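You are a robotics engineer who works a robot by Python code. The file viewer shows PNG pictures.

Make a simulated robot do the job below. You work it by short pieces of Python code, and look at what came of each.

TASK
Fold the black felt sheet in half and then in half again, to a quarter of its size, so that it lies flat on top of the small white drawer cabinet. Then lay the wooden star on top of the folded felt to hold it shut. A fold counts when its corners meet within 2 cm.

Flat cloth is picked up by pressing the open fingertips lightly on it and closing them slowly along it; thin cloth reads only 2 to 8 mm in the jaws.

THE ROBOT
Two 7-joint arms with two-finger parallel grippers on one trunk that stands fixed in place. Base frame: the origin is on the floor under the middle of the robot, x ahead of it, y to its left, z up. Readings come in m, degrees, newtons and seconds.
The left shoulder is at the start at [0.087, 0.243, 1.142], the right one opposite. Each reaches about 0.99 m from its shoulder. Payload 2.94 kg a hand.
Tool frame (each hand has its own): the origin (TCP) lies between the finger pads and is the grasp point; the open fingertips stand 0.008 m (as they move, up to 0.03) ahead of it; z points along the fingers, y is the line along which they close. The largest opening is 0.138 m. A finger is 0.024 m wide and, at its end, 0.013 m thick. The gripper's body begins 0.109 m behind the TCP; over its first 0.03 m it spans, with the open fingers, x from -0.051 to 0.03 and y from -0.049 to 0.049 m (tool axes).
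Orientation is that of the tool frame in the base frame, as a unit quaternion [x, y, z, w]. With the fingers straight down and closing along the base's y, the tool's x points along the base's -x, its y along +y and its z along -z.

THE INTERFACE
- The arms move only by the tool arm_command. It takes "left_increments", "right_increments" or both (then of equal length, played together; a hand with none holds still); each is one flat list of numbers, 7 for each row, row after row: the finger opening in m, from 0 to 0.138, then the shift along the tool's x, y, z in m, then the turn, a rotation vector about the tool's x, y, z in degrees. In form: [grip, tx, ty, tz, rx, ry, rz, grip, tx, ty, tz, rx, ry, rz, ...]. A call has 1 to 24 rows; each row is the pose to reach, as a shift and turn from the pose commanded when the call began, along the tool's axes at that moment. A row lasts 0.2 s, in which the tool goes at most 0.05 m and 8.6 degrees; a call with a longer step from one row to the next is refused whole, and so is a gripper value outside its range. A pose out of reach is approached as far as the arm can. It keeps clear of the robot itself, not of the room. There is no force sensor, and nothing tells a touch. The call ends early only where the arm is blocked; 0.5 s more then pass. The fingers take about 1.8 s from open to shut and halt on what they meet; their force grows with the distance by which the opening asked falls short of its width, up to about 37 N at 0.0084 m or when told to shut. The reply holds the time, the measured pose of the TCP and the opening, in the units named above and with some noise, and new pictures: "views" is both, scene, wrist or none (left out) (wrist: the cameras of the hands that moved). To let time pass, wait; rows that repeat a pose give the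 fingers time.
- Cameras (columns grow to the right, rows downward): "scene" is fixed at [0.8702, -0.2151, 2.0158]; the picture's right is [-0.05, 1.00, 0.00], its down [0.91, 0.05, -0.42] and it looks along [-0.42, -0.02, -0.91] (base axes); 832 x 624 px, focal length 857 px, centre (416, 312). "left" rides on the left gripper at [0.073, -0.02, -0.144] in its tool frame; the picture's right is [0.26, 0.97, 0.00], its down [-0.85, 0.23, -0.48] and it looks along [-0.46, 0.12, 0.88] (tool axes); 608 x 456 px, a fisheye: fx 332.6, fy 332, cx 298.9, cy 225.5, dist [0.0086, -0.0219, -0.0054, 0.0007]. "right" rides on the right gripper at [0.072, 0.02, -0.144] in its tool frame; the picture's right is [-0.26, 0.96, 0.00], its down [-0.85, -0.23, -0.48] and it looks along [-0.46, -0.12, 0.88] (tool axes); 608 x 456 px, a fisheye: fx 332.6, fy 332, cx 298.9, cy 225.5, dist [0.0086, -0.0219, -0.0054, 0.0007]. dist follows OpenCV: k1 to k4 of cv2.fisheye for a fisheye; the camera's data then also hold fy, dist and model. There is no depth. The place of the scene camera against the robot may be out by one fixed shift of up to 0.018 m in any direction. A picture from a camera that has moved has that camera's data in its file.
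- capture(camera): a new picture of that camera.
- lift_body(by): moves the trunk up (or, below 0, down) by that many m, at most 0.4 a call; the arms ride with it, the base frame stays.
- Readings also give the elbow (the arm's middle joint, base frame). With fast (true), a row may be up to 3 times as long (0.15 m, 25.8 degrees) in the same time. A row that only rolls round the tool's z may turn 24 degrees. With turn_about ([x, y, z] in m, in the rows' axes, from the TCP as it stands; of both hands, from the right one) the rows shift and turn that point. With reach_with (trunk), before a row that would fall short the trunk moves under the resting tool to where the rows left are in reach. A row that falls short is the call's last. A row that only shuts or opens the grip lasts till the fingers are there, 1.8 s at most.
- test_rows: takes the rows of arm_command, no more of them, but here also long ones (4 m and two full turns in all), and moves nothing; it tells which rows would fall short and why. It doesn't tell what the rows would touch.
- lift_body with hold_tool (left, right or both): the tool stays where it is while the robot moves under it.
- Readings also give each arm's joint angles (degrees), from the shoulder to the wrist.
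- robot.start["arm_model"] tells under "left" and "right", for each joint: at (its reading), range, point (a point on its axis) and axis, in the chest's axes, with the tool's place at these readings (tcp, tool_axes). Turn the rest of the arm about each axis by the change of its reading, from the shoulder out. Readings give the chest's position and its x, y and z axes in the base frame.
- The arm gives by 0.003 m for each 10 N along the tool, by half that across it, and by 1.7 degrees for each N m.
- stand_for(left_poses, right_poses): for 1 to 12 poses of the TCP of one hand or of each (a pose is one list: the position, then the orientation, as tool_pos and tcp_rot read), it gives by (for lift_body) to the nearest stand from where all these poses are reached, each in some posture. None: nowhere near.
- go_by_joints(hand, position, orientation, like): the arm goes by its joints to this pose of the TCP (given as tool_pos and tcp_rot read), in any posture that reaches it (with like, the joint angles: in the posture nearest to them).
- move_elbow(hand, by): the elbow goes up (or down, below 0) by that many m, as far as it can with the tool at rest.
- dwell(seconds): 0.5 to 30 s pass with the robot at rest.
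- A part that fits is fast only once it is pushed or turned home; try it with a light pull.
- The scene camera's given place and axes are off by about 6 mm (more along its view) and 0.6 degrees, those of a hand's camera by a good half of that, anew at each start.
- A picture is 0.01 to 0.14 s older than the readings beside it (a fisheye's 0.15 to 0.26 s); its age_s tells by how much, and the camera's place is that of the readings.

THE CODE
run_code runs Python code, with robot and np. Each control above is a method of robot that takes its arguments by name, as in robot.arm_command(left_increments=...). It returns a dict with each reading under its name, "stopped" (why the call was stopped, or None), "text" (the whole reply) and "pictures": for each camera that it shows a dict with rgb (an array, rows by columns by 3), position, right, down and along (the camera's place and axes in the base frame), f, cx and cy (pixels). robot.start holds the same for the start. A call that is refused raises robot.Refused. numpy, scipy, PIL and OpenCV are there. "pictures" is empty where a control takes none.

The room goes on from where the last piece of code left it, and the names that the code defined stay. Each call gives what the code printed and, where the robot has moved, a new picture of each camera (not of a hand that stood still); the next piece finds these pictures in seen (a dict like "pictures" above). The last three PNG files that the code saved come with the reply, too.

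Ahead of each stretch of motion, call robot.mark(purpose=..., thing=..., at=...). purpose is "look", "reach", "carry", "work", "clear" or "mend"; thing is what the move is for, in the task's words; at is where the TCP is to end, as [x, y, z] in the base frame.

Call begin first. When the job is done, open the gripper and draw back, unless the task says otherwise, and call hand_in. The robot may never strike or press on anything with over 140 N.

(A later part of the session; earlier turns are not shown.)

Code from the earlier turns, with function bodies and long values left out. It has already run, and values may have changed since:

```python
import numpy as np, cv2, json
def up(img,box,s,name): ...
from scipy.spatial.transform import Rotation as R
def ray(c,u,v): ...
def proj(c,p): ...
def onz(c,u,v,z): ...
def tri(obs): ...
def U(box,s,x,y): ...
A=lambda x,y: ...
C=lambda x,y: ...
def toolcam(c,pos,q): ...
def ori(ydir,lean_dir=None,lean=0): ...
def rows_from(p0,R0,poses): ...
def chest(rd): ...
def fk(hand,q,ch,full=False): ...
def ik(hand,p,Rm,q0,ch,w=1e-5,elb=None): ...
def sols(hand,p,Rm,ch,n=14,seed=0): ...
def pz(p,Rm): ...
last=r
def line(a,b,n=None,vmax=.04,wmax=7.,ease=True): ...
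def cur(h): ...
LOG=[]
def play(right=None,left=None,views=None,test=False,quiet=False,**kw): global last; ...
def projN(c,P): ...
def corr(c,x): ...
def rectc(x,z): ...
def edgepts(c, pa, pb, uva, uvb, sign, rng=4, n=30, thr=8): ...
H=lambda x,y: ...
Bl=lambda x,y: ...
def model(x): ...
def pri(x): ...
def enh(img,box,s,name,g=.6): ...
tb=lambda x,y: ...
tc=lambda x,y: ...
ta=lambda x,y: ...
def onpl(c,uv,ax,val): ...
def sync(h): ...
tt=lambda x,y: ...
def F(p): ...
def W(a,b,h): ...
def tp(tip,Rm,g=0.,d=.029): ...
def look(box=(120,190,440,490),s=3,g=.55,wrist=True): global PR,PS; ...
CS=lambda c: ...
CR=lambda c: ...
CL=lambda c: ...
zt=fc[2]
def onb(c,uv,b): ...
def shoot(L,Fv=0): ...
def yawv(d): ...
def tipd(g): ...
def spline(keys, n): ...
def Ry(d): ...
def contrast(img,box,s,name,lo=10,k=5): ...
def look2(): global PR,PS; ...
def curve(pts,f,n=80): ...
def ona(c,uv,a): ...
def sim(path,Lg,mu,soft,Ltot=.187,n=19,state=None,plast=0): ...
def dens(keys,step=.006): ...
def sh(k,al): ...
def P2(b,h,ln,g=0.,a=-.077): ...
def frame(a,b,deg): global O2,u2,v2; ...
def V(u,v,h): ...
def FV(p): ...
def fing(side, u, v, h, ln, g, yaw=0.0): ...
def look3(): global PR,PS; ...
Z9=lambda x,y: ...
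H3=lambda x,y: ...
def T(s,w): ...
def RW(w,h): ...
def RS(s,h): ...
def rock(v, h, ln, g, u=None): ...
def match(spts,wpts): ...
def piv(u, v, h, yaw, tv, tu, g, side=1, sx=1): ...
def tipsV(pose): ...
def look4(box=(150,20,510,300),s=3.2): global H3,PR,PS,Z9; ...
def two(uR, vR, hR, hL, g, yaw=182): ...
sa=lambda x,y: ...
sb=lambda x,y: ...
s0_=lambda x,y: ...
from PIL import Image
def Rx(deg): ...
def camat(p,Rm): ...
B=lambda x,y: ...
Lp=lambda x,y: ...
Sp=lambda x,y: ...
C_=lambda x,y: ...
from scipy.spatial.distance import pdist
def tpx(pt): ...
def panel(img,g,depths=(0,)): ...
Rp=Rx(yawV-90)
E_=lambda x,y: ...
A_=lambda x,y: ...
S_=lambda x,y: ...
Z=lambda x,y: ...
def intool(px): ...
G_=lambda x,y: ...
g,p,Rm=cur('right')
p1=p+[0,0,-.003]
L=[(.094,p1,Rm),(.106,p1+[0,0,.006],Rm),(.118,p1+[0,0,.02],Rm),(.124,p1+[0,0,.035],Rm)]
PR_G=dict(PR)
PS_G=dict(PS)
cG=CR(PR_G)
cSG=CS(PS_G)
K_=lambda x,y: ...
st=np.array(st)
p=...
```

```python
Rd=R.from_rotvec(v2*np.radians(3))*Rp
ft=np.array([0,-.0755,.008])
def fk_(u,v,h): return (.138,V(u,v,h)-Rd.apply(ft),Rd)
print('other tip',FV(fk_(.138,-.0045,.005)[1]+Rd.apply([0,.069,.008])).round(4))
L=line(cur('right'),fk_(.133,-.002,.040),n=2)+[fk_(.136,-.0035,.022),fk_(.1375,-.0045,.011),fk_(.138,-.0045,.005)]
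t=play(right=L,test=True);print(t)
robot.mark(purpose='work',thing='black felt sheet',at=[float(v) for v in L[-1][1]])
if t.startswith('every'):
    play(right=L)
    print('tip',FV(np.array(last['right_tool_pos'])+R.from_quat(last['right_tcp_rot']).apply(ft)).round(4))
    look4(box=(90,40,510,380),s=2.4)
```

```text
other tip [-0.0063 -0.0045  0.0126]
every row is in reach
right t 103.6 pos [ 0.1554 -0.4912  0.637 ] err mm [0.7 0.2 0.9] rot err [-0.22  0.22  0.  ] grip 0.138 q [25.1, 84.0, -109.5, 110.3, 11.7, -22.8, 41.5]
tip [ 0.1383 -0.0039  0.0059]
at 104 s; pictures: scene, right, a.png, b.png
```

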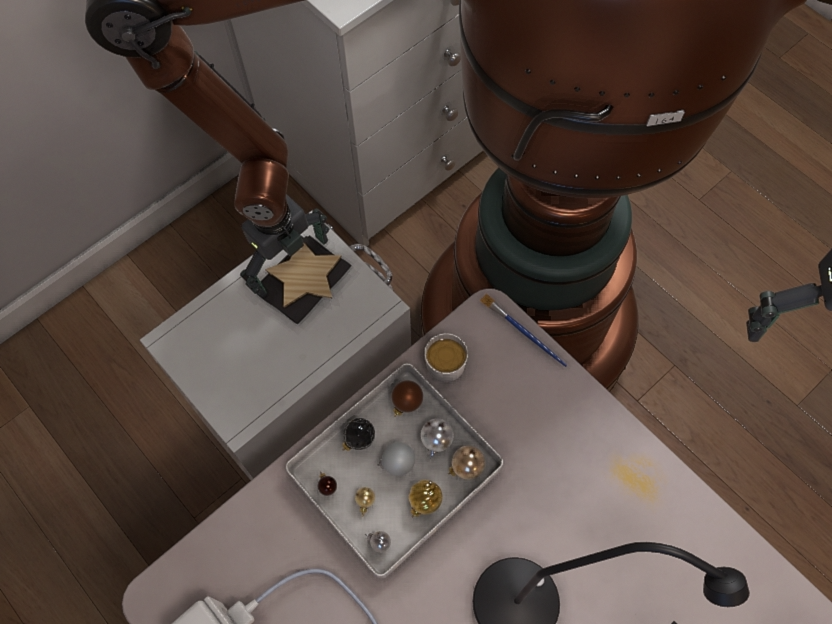

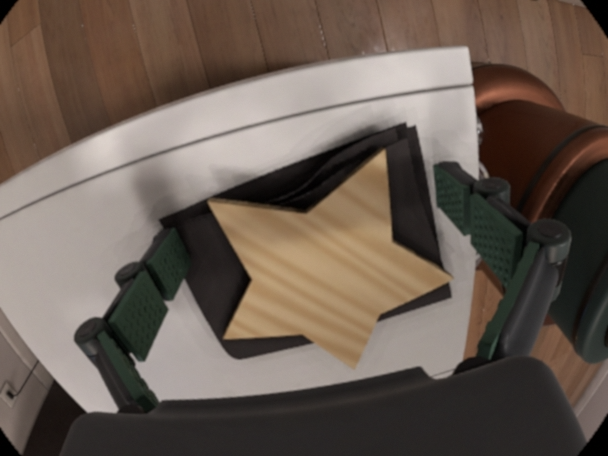

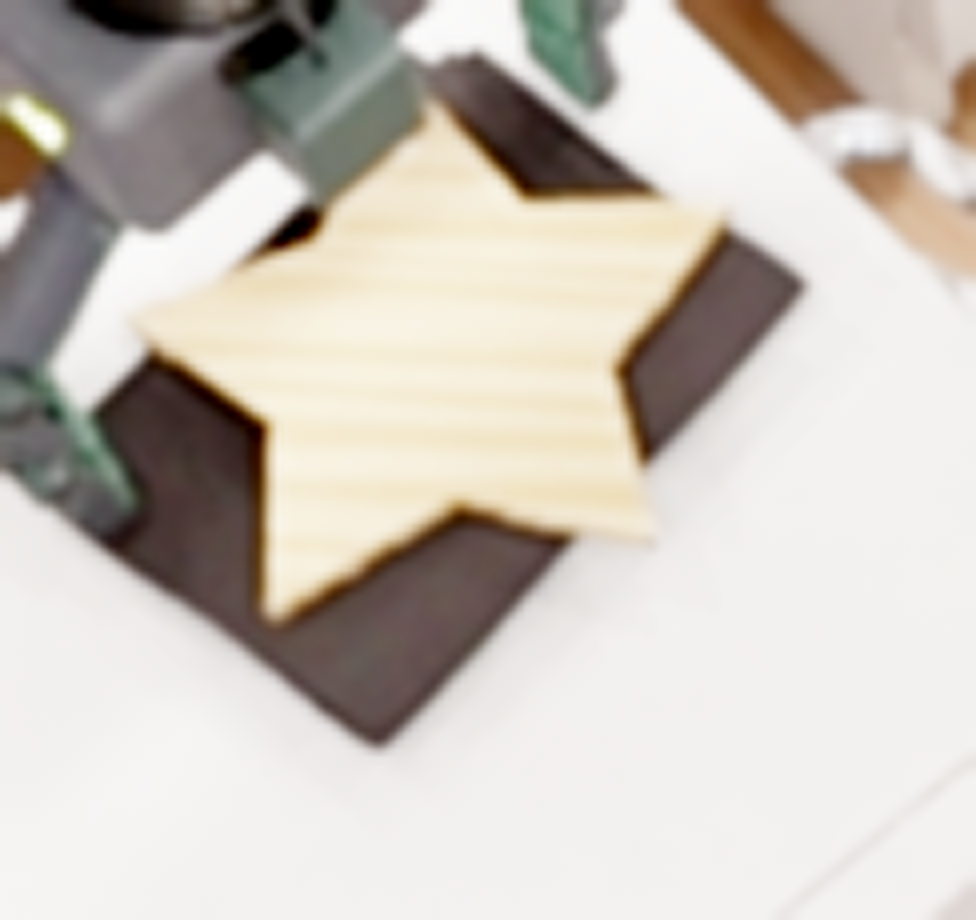

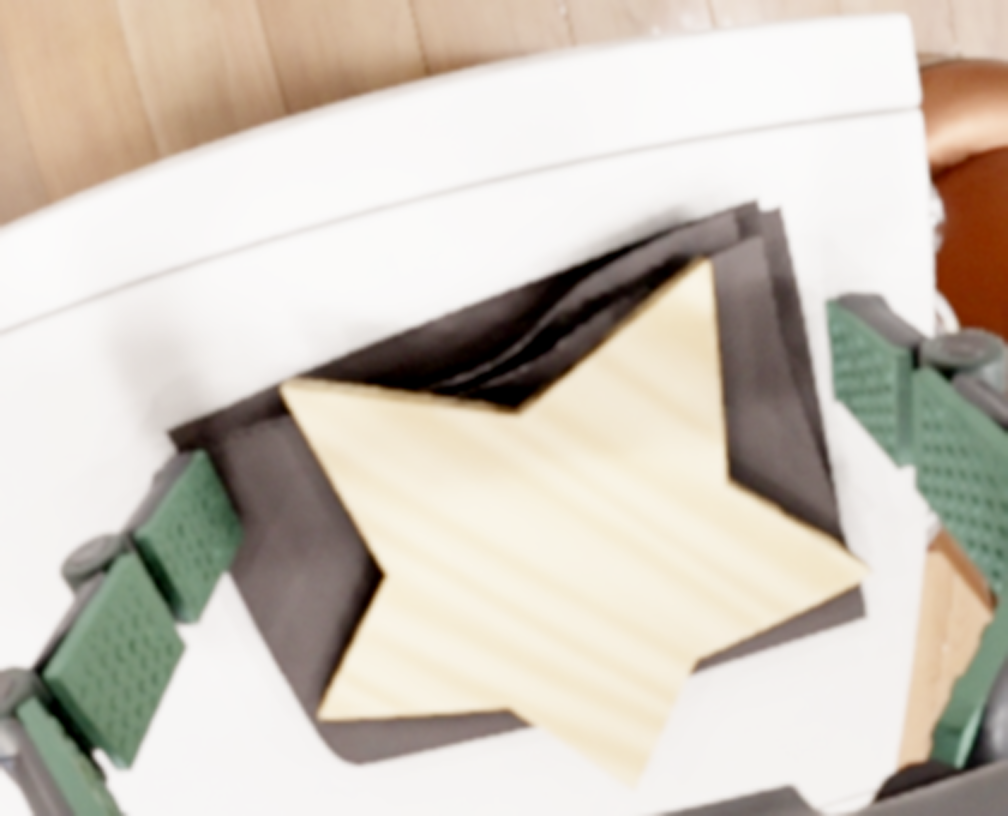

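```python
g,p,Rm=cur('right')
play(right=[(g,p+[0,0,-.0025],Rm)])
robot.mark(purpose='clear',thing='black felt sheet',at=[float(v) for v in p+[0,0,.09]])
L=[(g,p+[0,0,.006],Rm),(g,p+[0,0,.025],Rm),(g,p+[0,0,.055]+v2*.005,Rm),(g,p+[0,0,.088]+v2*.02-u2*.012,Rm)]
play(right=L)
look4(box=(150,40,450,320),s=3.4)
```

```text
right t 104.3 pos [ 0.1542 -0.4912  0.6343] err mm [-0.5  0.2  0.7] rot err [-0.23 -0.04 -0.  ] grip 0.138 q [24.6, 83.8, -109.1, 110.0, 11.2, -22.9, 41.7]
right t 105.7 pos [ 0.1587 -0.4706  0.7242] err mm [-0.8 -2.   0.1] rot err [-0.28  0.07 -0.11] grip 0.138 q [31.7, 95.2, -112.3, 127.1, 16.8, -29.5, 35.6]
at 106 s; pictures: scene, right, a.png, b.png
```

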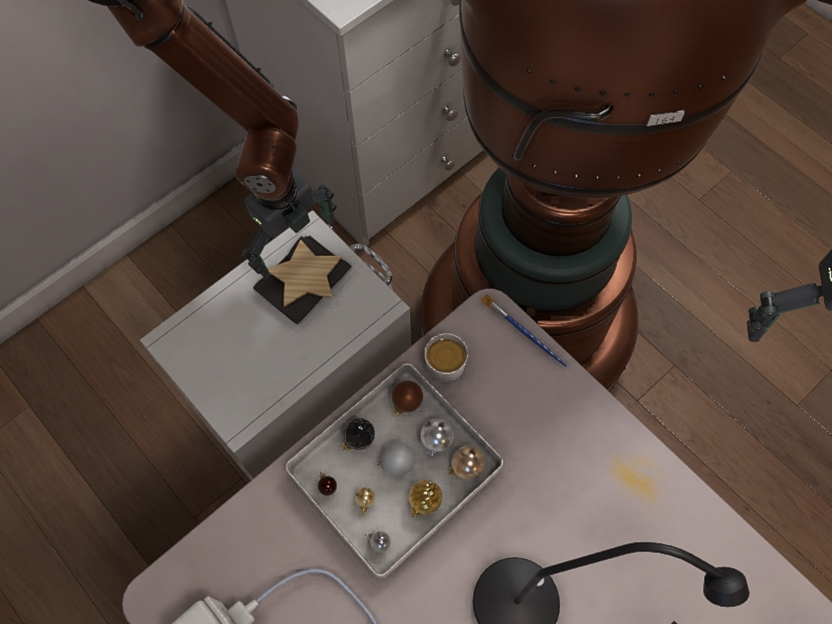

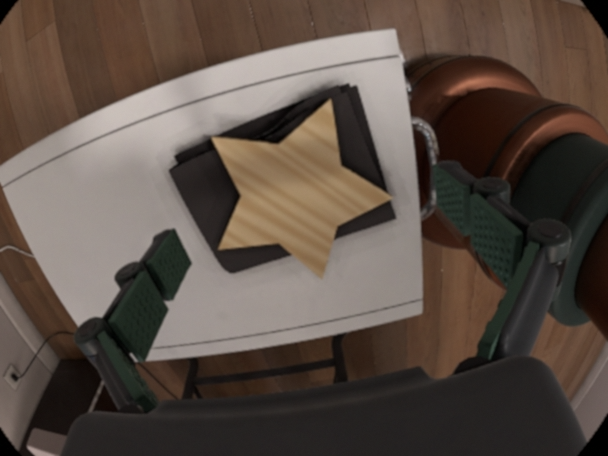

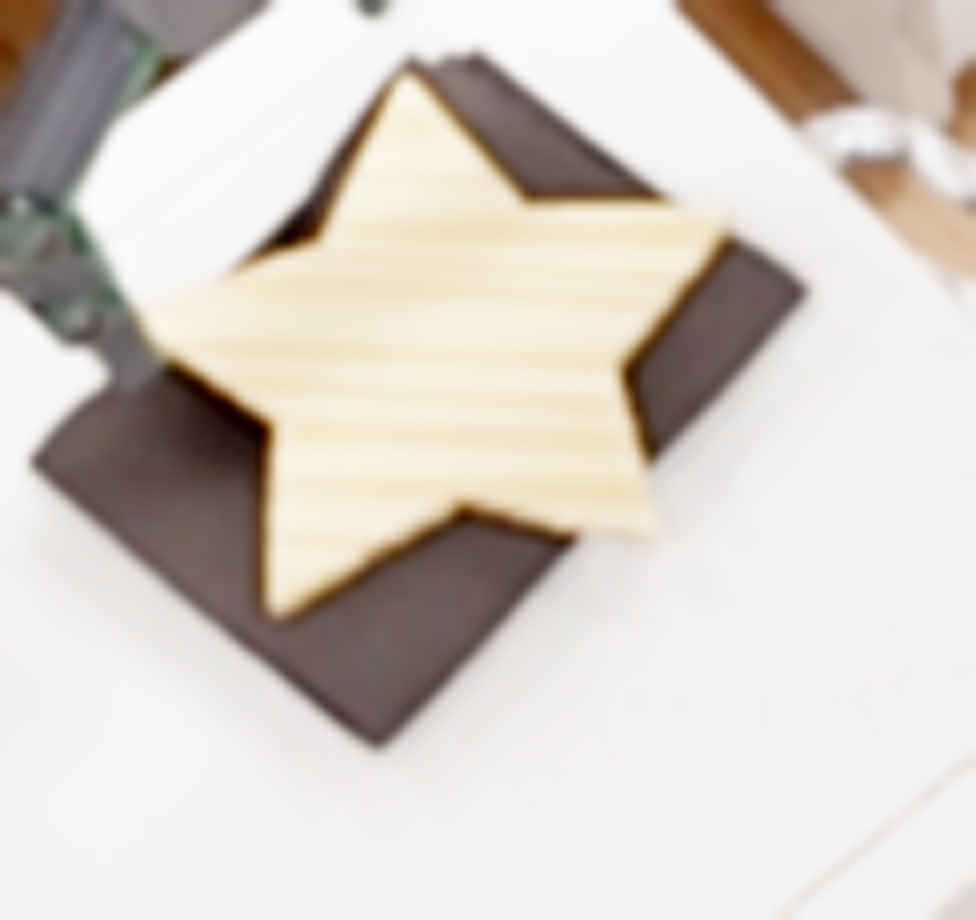

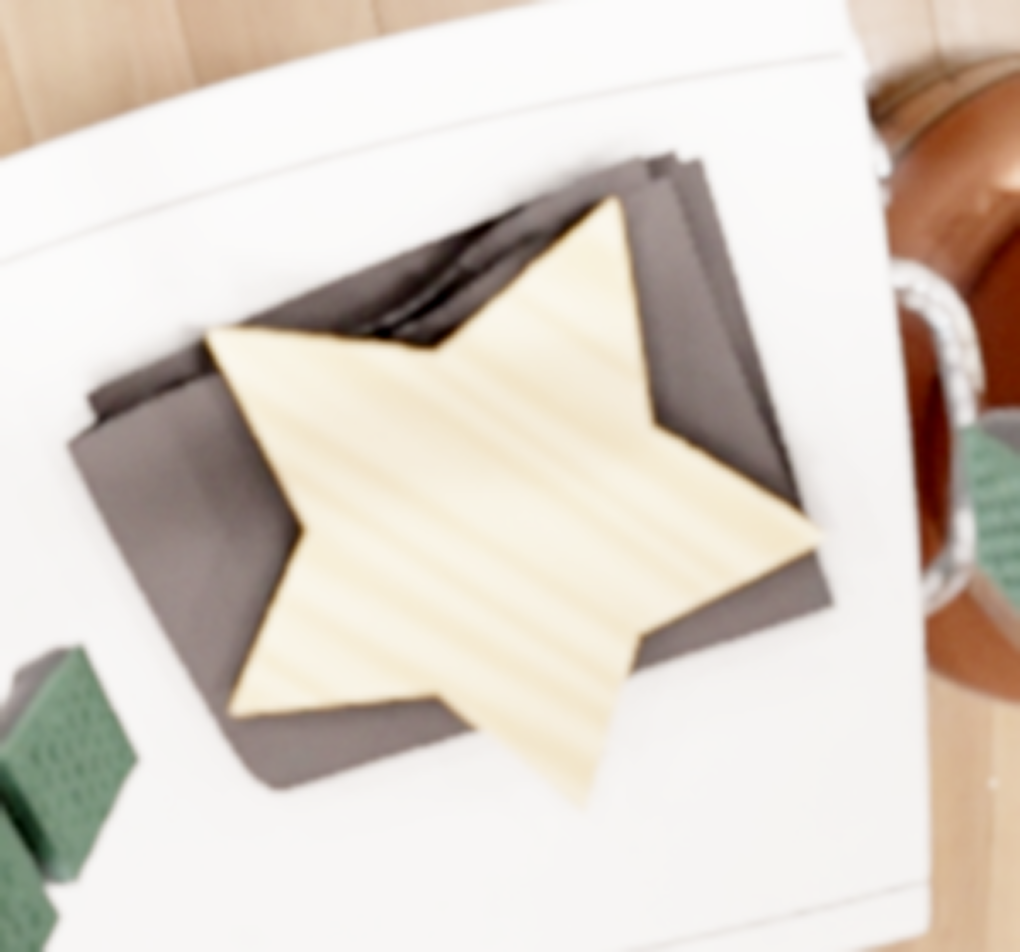

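```python
cH=CR(PR);cSH=CS(PS);J_=lambda x,y:U((150,40),3.4,x,y)
st=[]
for e,s_ in[((618,192),(408,60)),((830,540),(745,203)),((583,812),(660,542)),((226,716),(275,625)),((203,332),(130,312)),((435,352),(320,240)),((652,423),(525,203)),((637,635),(620,365)),((437,694),(465,498)),((305,528),(272,422))]:
    p,res=tri([(cH,*J_(*e)),(cSH,*Z(*s_))]);st.append(FV(p))
st=np.array(st);print(st[:5].round(3),'centre',st.mean(0).round(4))
Q={}
for nm,e,s_ in[('spine top',(66,443),(29,462)),('spine low',(87,396),(29,462)),('top',(672,177),(475,49)),('L1',(702,158),(475,49)),('L2',(676,150),(443,56)),('L3',(641,160),(410,53)),('near fold',(835,605),(809,290)),('far fold',(272,792),(378,751))]:
    p,res=tri([(cH,*J_(*e)),(cSH,*Z(*s_))]);Q[nm]=FV(p);print(nm,FV(p).round(4),round(res[0],4))
print('spine low on h',[FV(onz(cH,*J_(87,396),zt+h)).round(4) for h in(.002,.006,.01)])
C4=np.array([Q[k] for k in('top','L1','L2','L3')]);print(pdist(C4).round(4),pdist(C4[:,:2]).round(4))
print([np.round(F(V(*q)),3) for q in Q.values()])
```

```text
[[ 0.016 -0.032  0.024]
 [-0.013  0.052  0.027]
 [ 0.058  0.104  0.03 ]
 [ 0.132  0.057  0.025]
 [ 0.104 -0.028  0.022]] centre [0.0595 0.0302 0.0254]
spine top [ 0.1439 -0.0152  0.0193] 0.0016
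spine low [ 0.1411 -0.0218  0.0058] 0.0021
top [ 0.0012 -0.0305  0.0108] 0.0014
L1 [-0.0037 -0.0331  0.0052] 0.0018
L2 [ 0.0023 -0.0363  0.0061] 0.0026
L3 [ 0.0109 -0.0368  0.0166] 0.002
near fold [-0.0125  0.0738  0.0159] 0.0013
far fold [0.1339 0.0895 0.0105] 0.0003
spine low on h [array([ 0.1409, -0.0199,  0.002 ]), array([ 0.1393, -0.0205,  0.006 ]), array([ 0.1377, -0.0211,  0.01  ])]
[0.0079 0.0076 0.013  0.0069 0.0189 0.0136] [0.0056 0.006  0.0116 0.0069 0.0151 0.0086]
[array([-0.012, -0.074,  0.019]), array([-0.015, -0.081,  0.006]), array([-0.154, -0.095,  0.011]), array([-0.159, -0.098,  0.005]), array([-0.153, -0.101,  0.006]), array([-0.144, -0.101,  0.017]), array([-0.172,  0.008,  0.016]), array([-0.027,  0.03 ,  0.01 ])]
at 106 s; pictures: none, as the robot has not moved
```

```python
PR_H=dict(PR);PR_H['rgb']=np.mean([robot.capture(camera='right')['pictures']['right']['rgb'] for i in range(8)],0)
pe=V(.055,-.085,.16)
L=line(cur('right'),(.138,pe,Rp),n=4)
t=play(right=L,test=True);print(t)
robot.mark(purpose='clear',thing='wooden star',at=[float(v) for v in pe])
if t.startswith('every'):
    play(right=L)
    PR_I=dict(robot.capture(camera='right')['pictures']['right']);PR_I['rgb']=np.mean([robot.capture(camera='right')['pictures']['right']['rgb'] for i in range(8)],0)
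    PS_I=dict(robot.capture(camera='scene')['pictures']['scene']);PS_I['rgb']=np.mean([robot.capture(camera='scene')['pictures']['scene']['rgb'] for i in range(8)],0)
    cI=CR(PR_I)
    bI=np.round(proj(cI,V(.003,-.033,.01))).astype(int)-[25,20];bH=np.round(proj(cH,V(.003,-.033,.01))).astype(int)-[25,20];print(bI,bH)
    contrast(PR_I['rgb'],(bI[0],bI[1],bI[0]+50,bI[1]+45),20,'a.png',lo=5,k=4)
    contrast(PR_H['rgb'],(bH[0],bH[1],bH[0]+50,bH[1]+45),20,'b.png',lo=5,k=4)
    contrast(PR_I['rgb'],(200,130,420,330),4.5,'c.png',lo=5,k=5)
```

```text
every row is in reach
right t 107.0 pos [ 0.0953 -0.5466  0.7792] err mm [ 1.  -1.4  0. ] rot err [0.1  0.05 0.46] grip 0.138 q [21.1, 109.9, -110.9, 125.0, -5.5, -15.4, 46.7]
[345 166] [321  69]
at 107 s; pictures: scene, right, a.png, b.png, c.png
```

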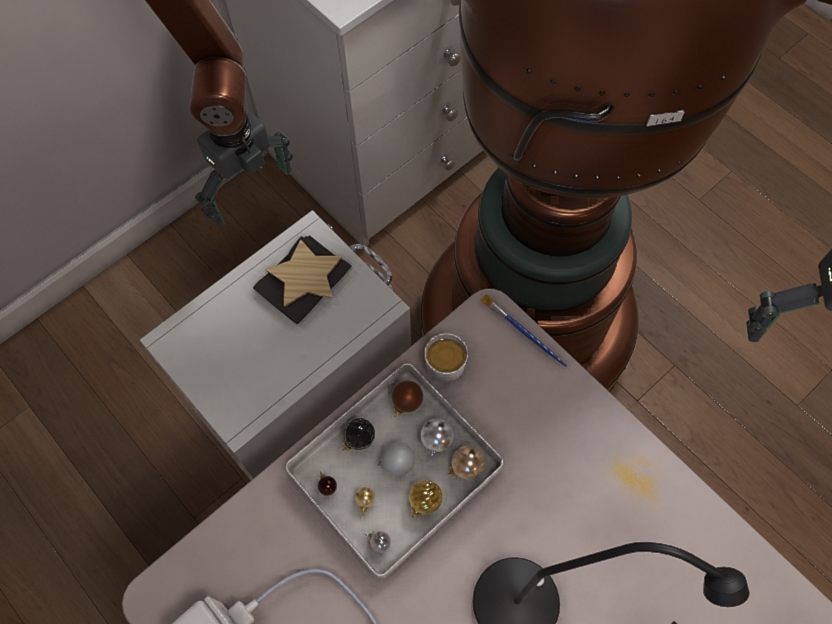

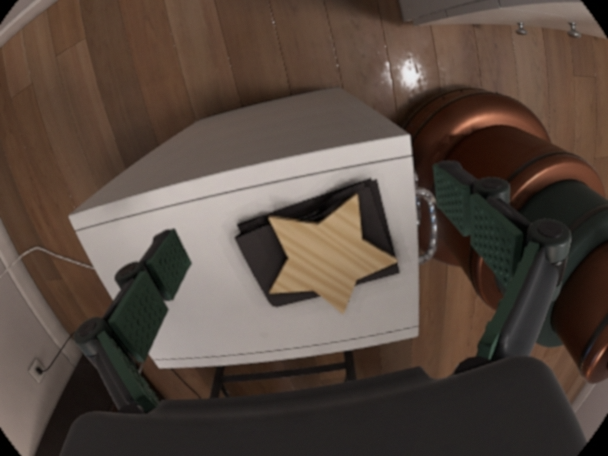

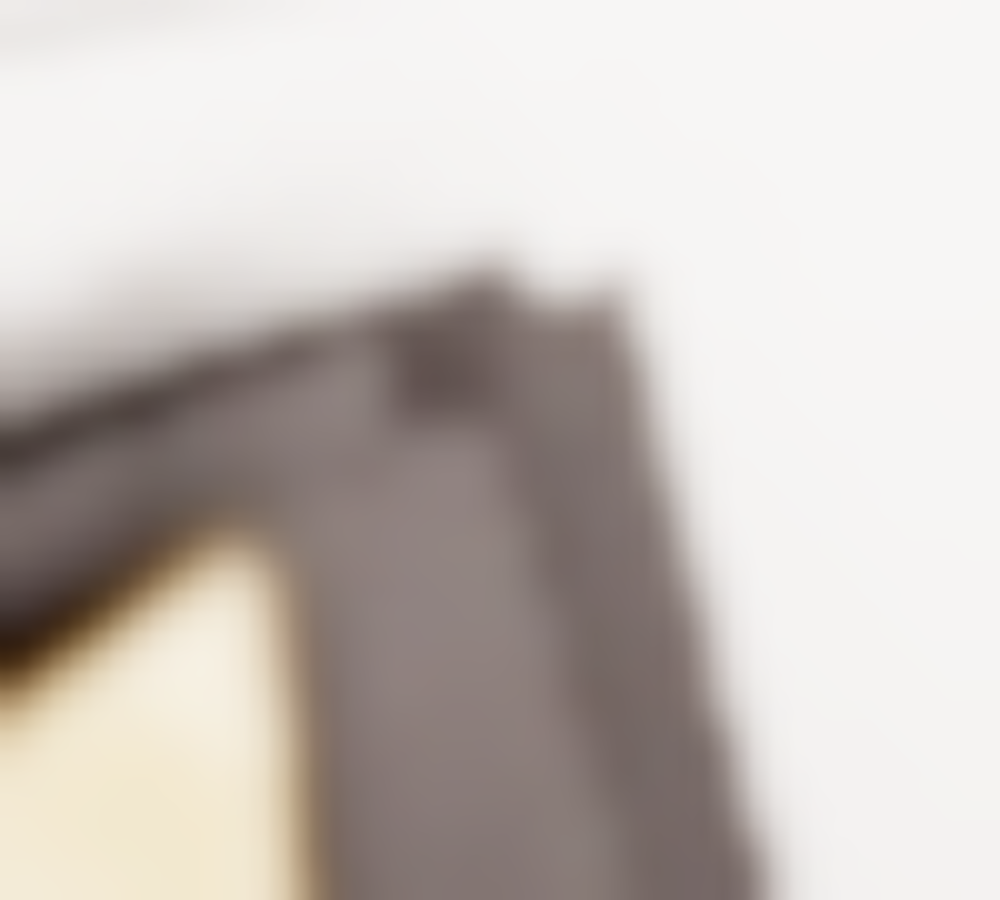

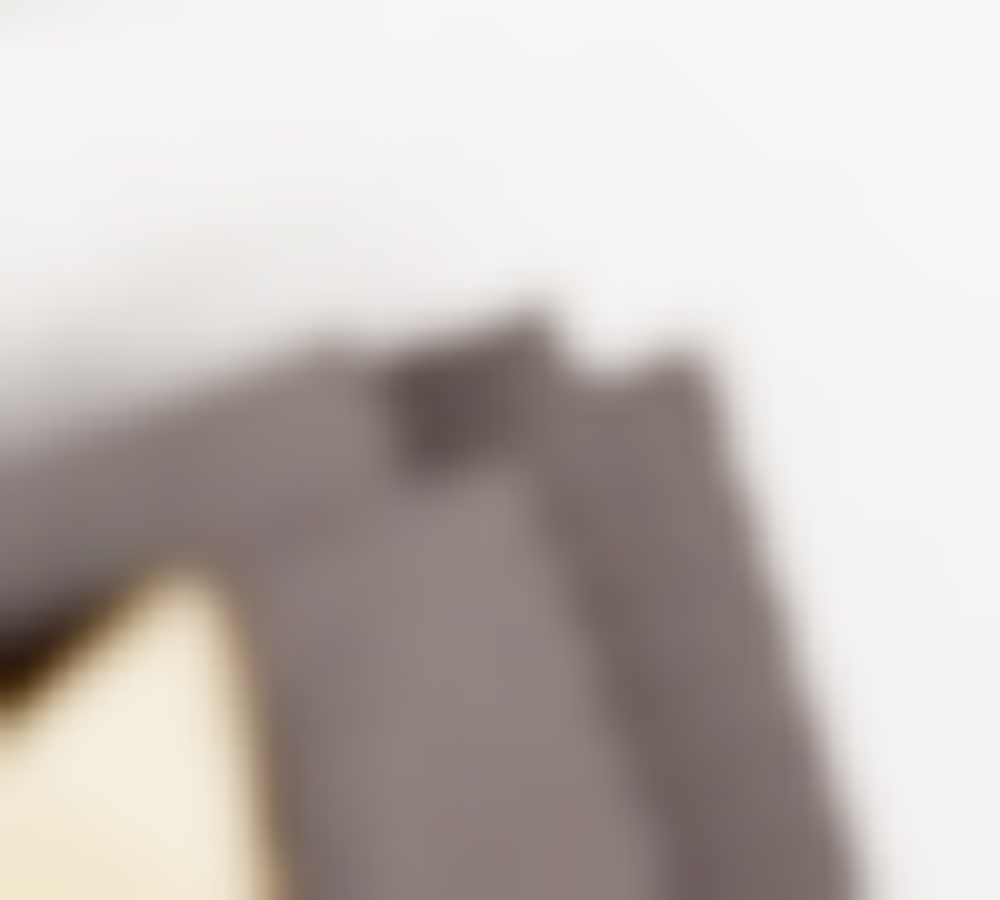

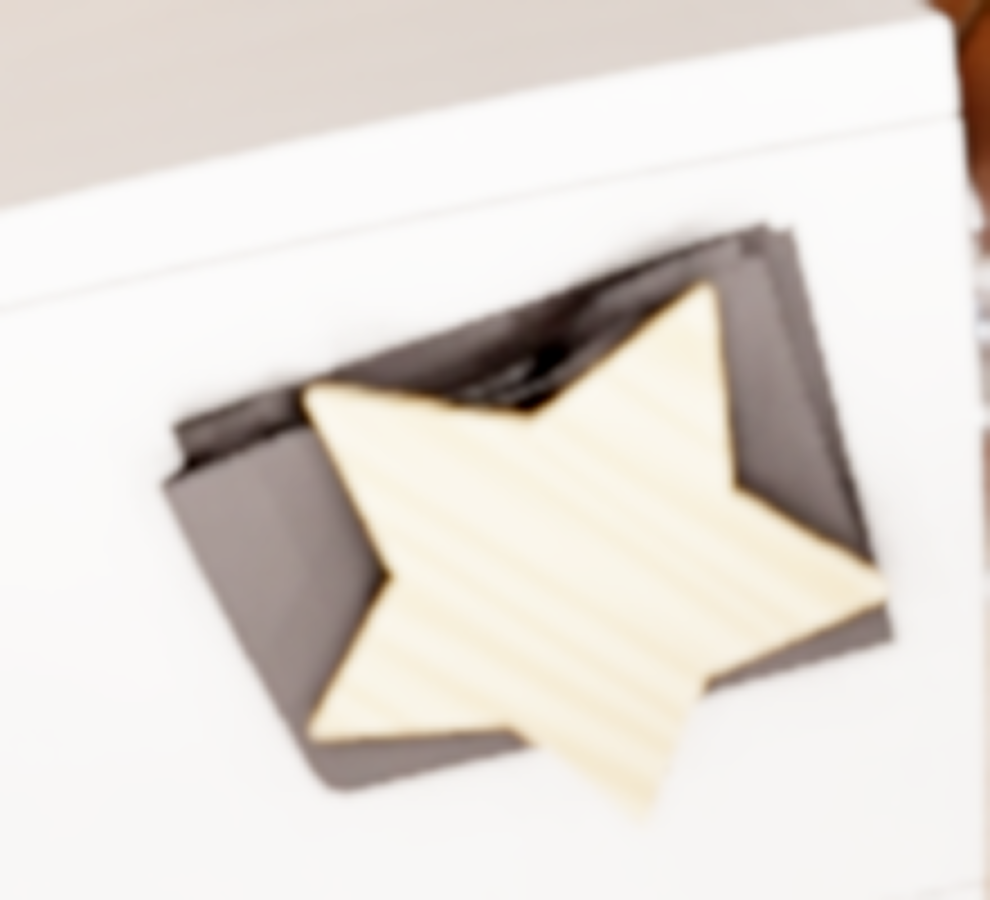

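```python
I_=lambda x,y:U(tuple(bI),20,x,y);H_=lambda x,y:U(tuple(bH),20,x,y);I2=lambda x,y:U((200,130),4.5,x,y)
Q={}
for nm,a,b,s_ in[('a',(632,275),(708,345),(475,49)),('b',(505,250),(548,293),(443,56)),('c',(365,335),(352,338),(410,53)),('top',(490,420),(522,463),None)]:
    p,res=tri([(cI,*I_(*a)),(cH,*H_(*b))]);Q[nm]=FV(p);print(nm,FV(p).round(4),round(res[0],4),end=' ')
    if s_: p,res=tri([(cI,*I_(*a)),(cH,*H_(*b)),(cSH,*Z(*s_))]);print('with scene',FV(p).round(4),np.round(res,4))
C4=np.array(list(Q.values()));print('\n3D',pdist(C4).round(4),'plan',pdist(C4[:,:2]).round(4))
S2=[]
for a,b in[((160,484),(66,443)),((172,428),(87,396)),((895,641),(835,605))]:
    p,res=tri([(cI,*I2(*a)),(cH,*J_(*b))]);S2.append(FV(p));print(FV(p).round(4),round(res[0],4))
print('spine gap',np.linalg.norm(S2[0]-S2[1]))
s0=robot.start['pictures']['scene']['rgb']
Image.fromarray(np.hstack([s0[150:624,100:760],PS_I['rgb'].astype(np.uint8)[150:624,100:760]])).save('a.png')
```

```text
a [-0.0067 -0.0321 -0.0049] 0.0006 with scene [-0.0047 -0.0342  0.002 ] [0.0009 0.002  0.002 ]
b [-0.0006 -0.0356 -0.003 ] 0.0009 with scene [ 0.0015 -0.0375  0.003 ] [0.0008 0.0025 0.0027]
c [ 0.008  -0.0364  0.0055] 0.0008 with scene [ 0.0098 -0.0385  0.0125] [0.0009 0.0023 0.0022]
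top [ 0.0028 -0.0304  0.0051] 0.0006 
3D [0.0073 0.0185 0.0139 0.0121 0.0102 0.0079] plan [0.007  0.0153 0.0097 0.0087 0.0063 0.0079]
[ 0.1457 -0.013   0.0132] 0.0003
[ 0.143  -0.0192 -0.0017] 0.0005
[-0.0143  0.077   0.0102] 0.0008
spine gap 0.01636492571534749
at 107 s; pictures: a.png
```

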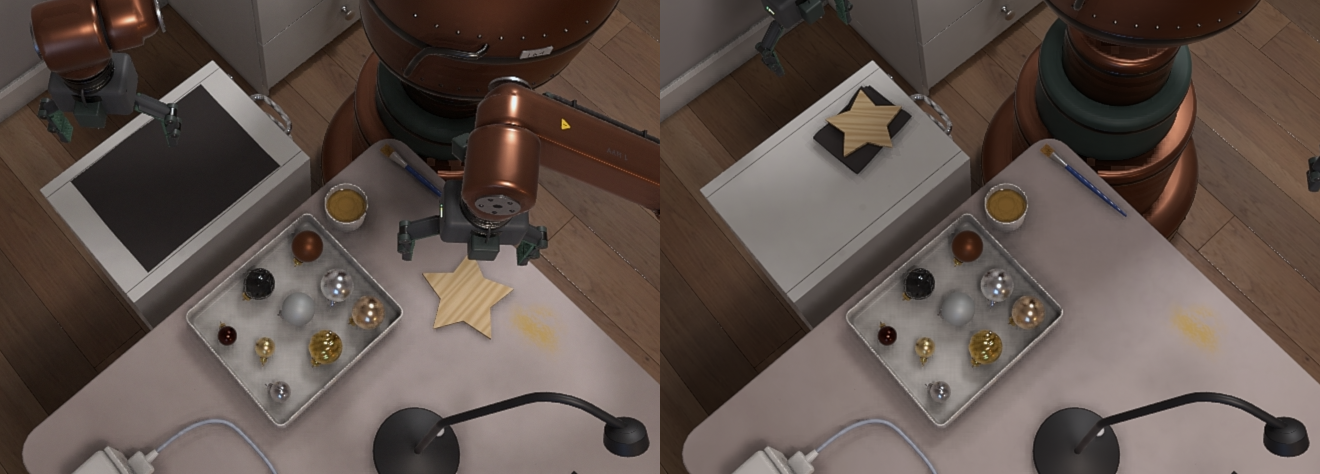

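Request:
hand_in()

```text
Handed in.
```

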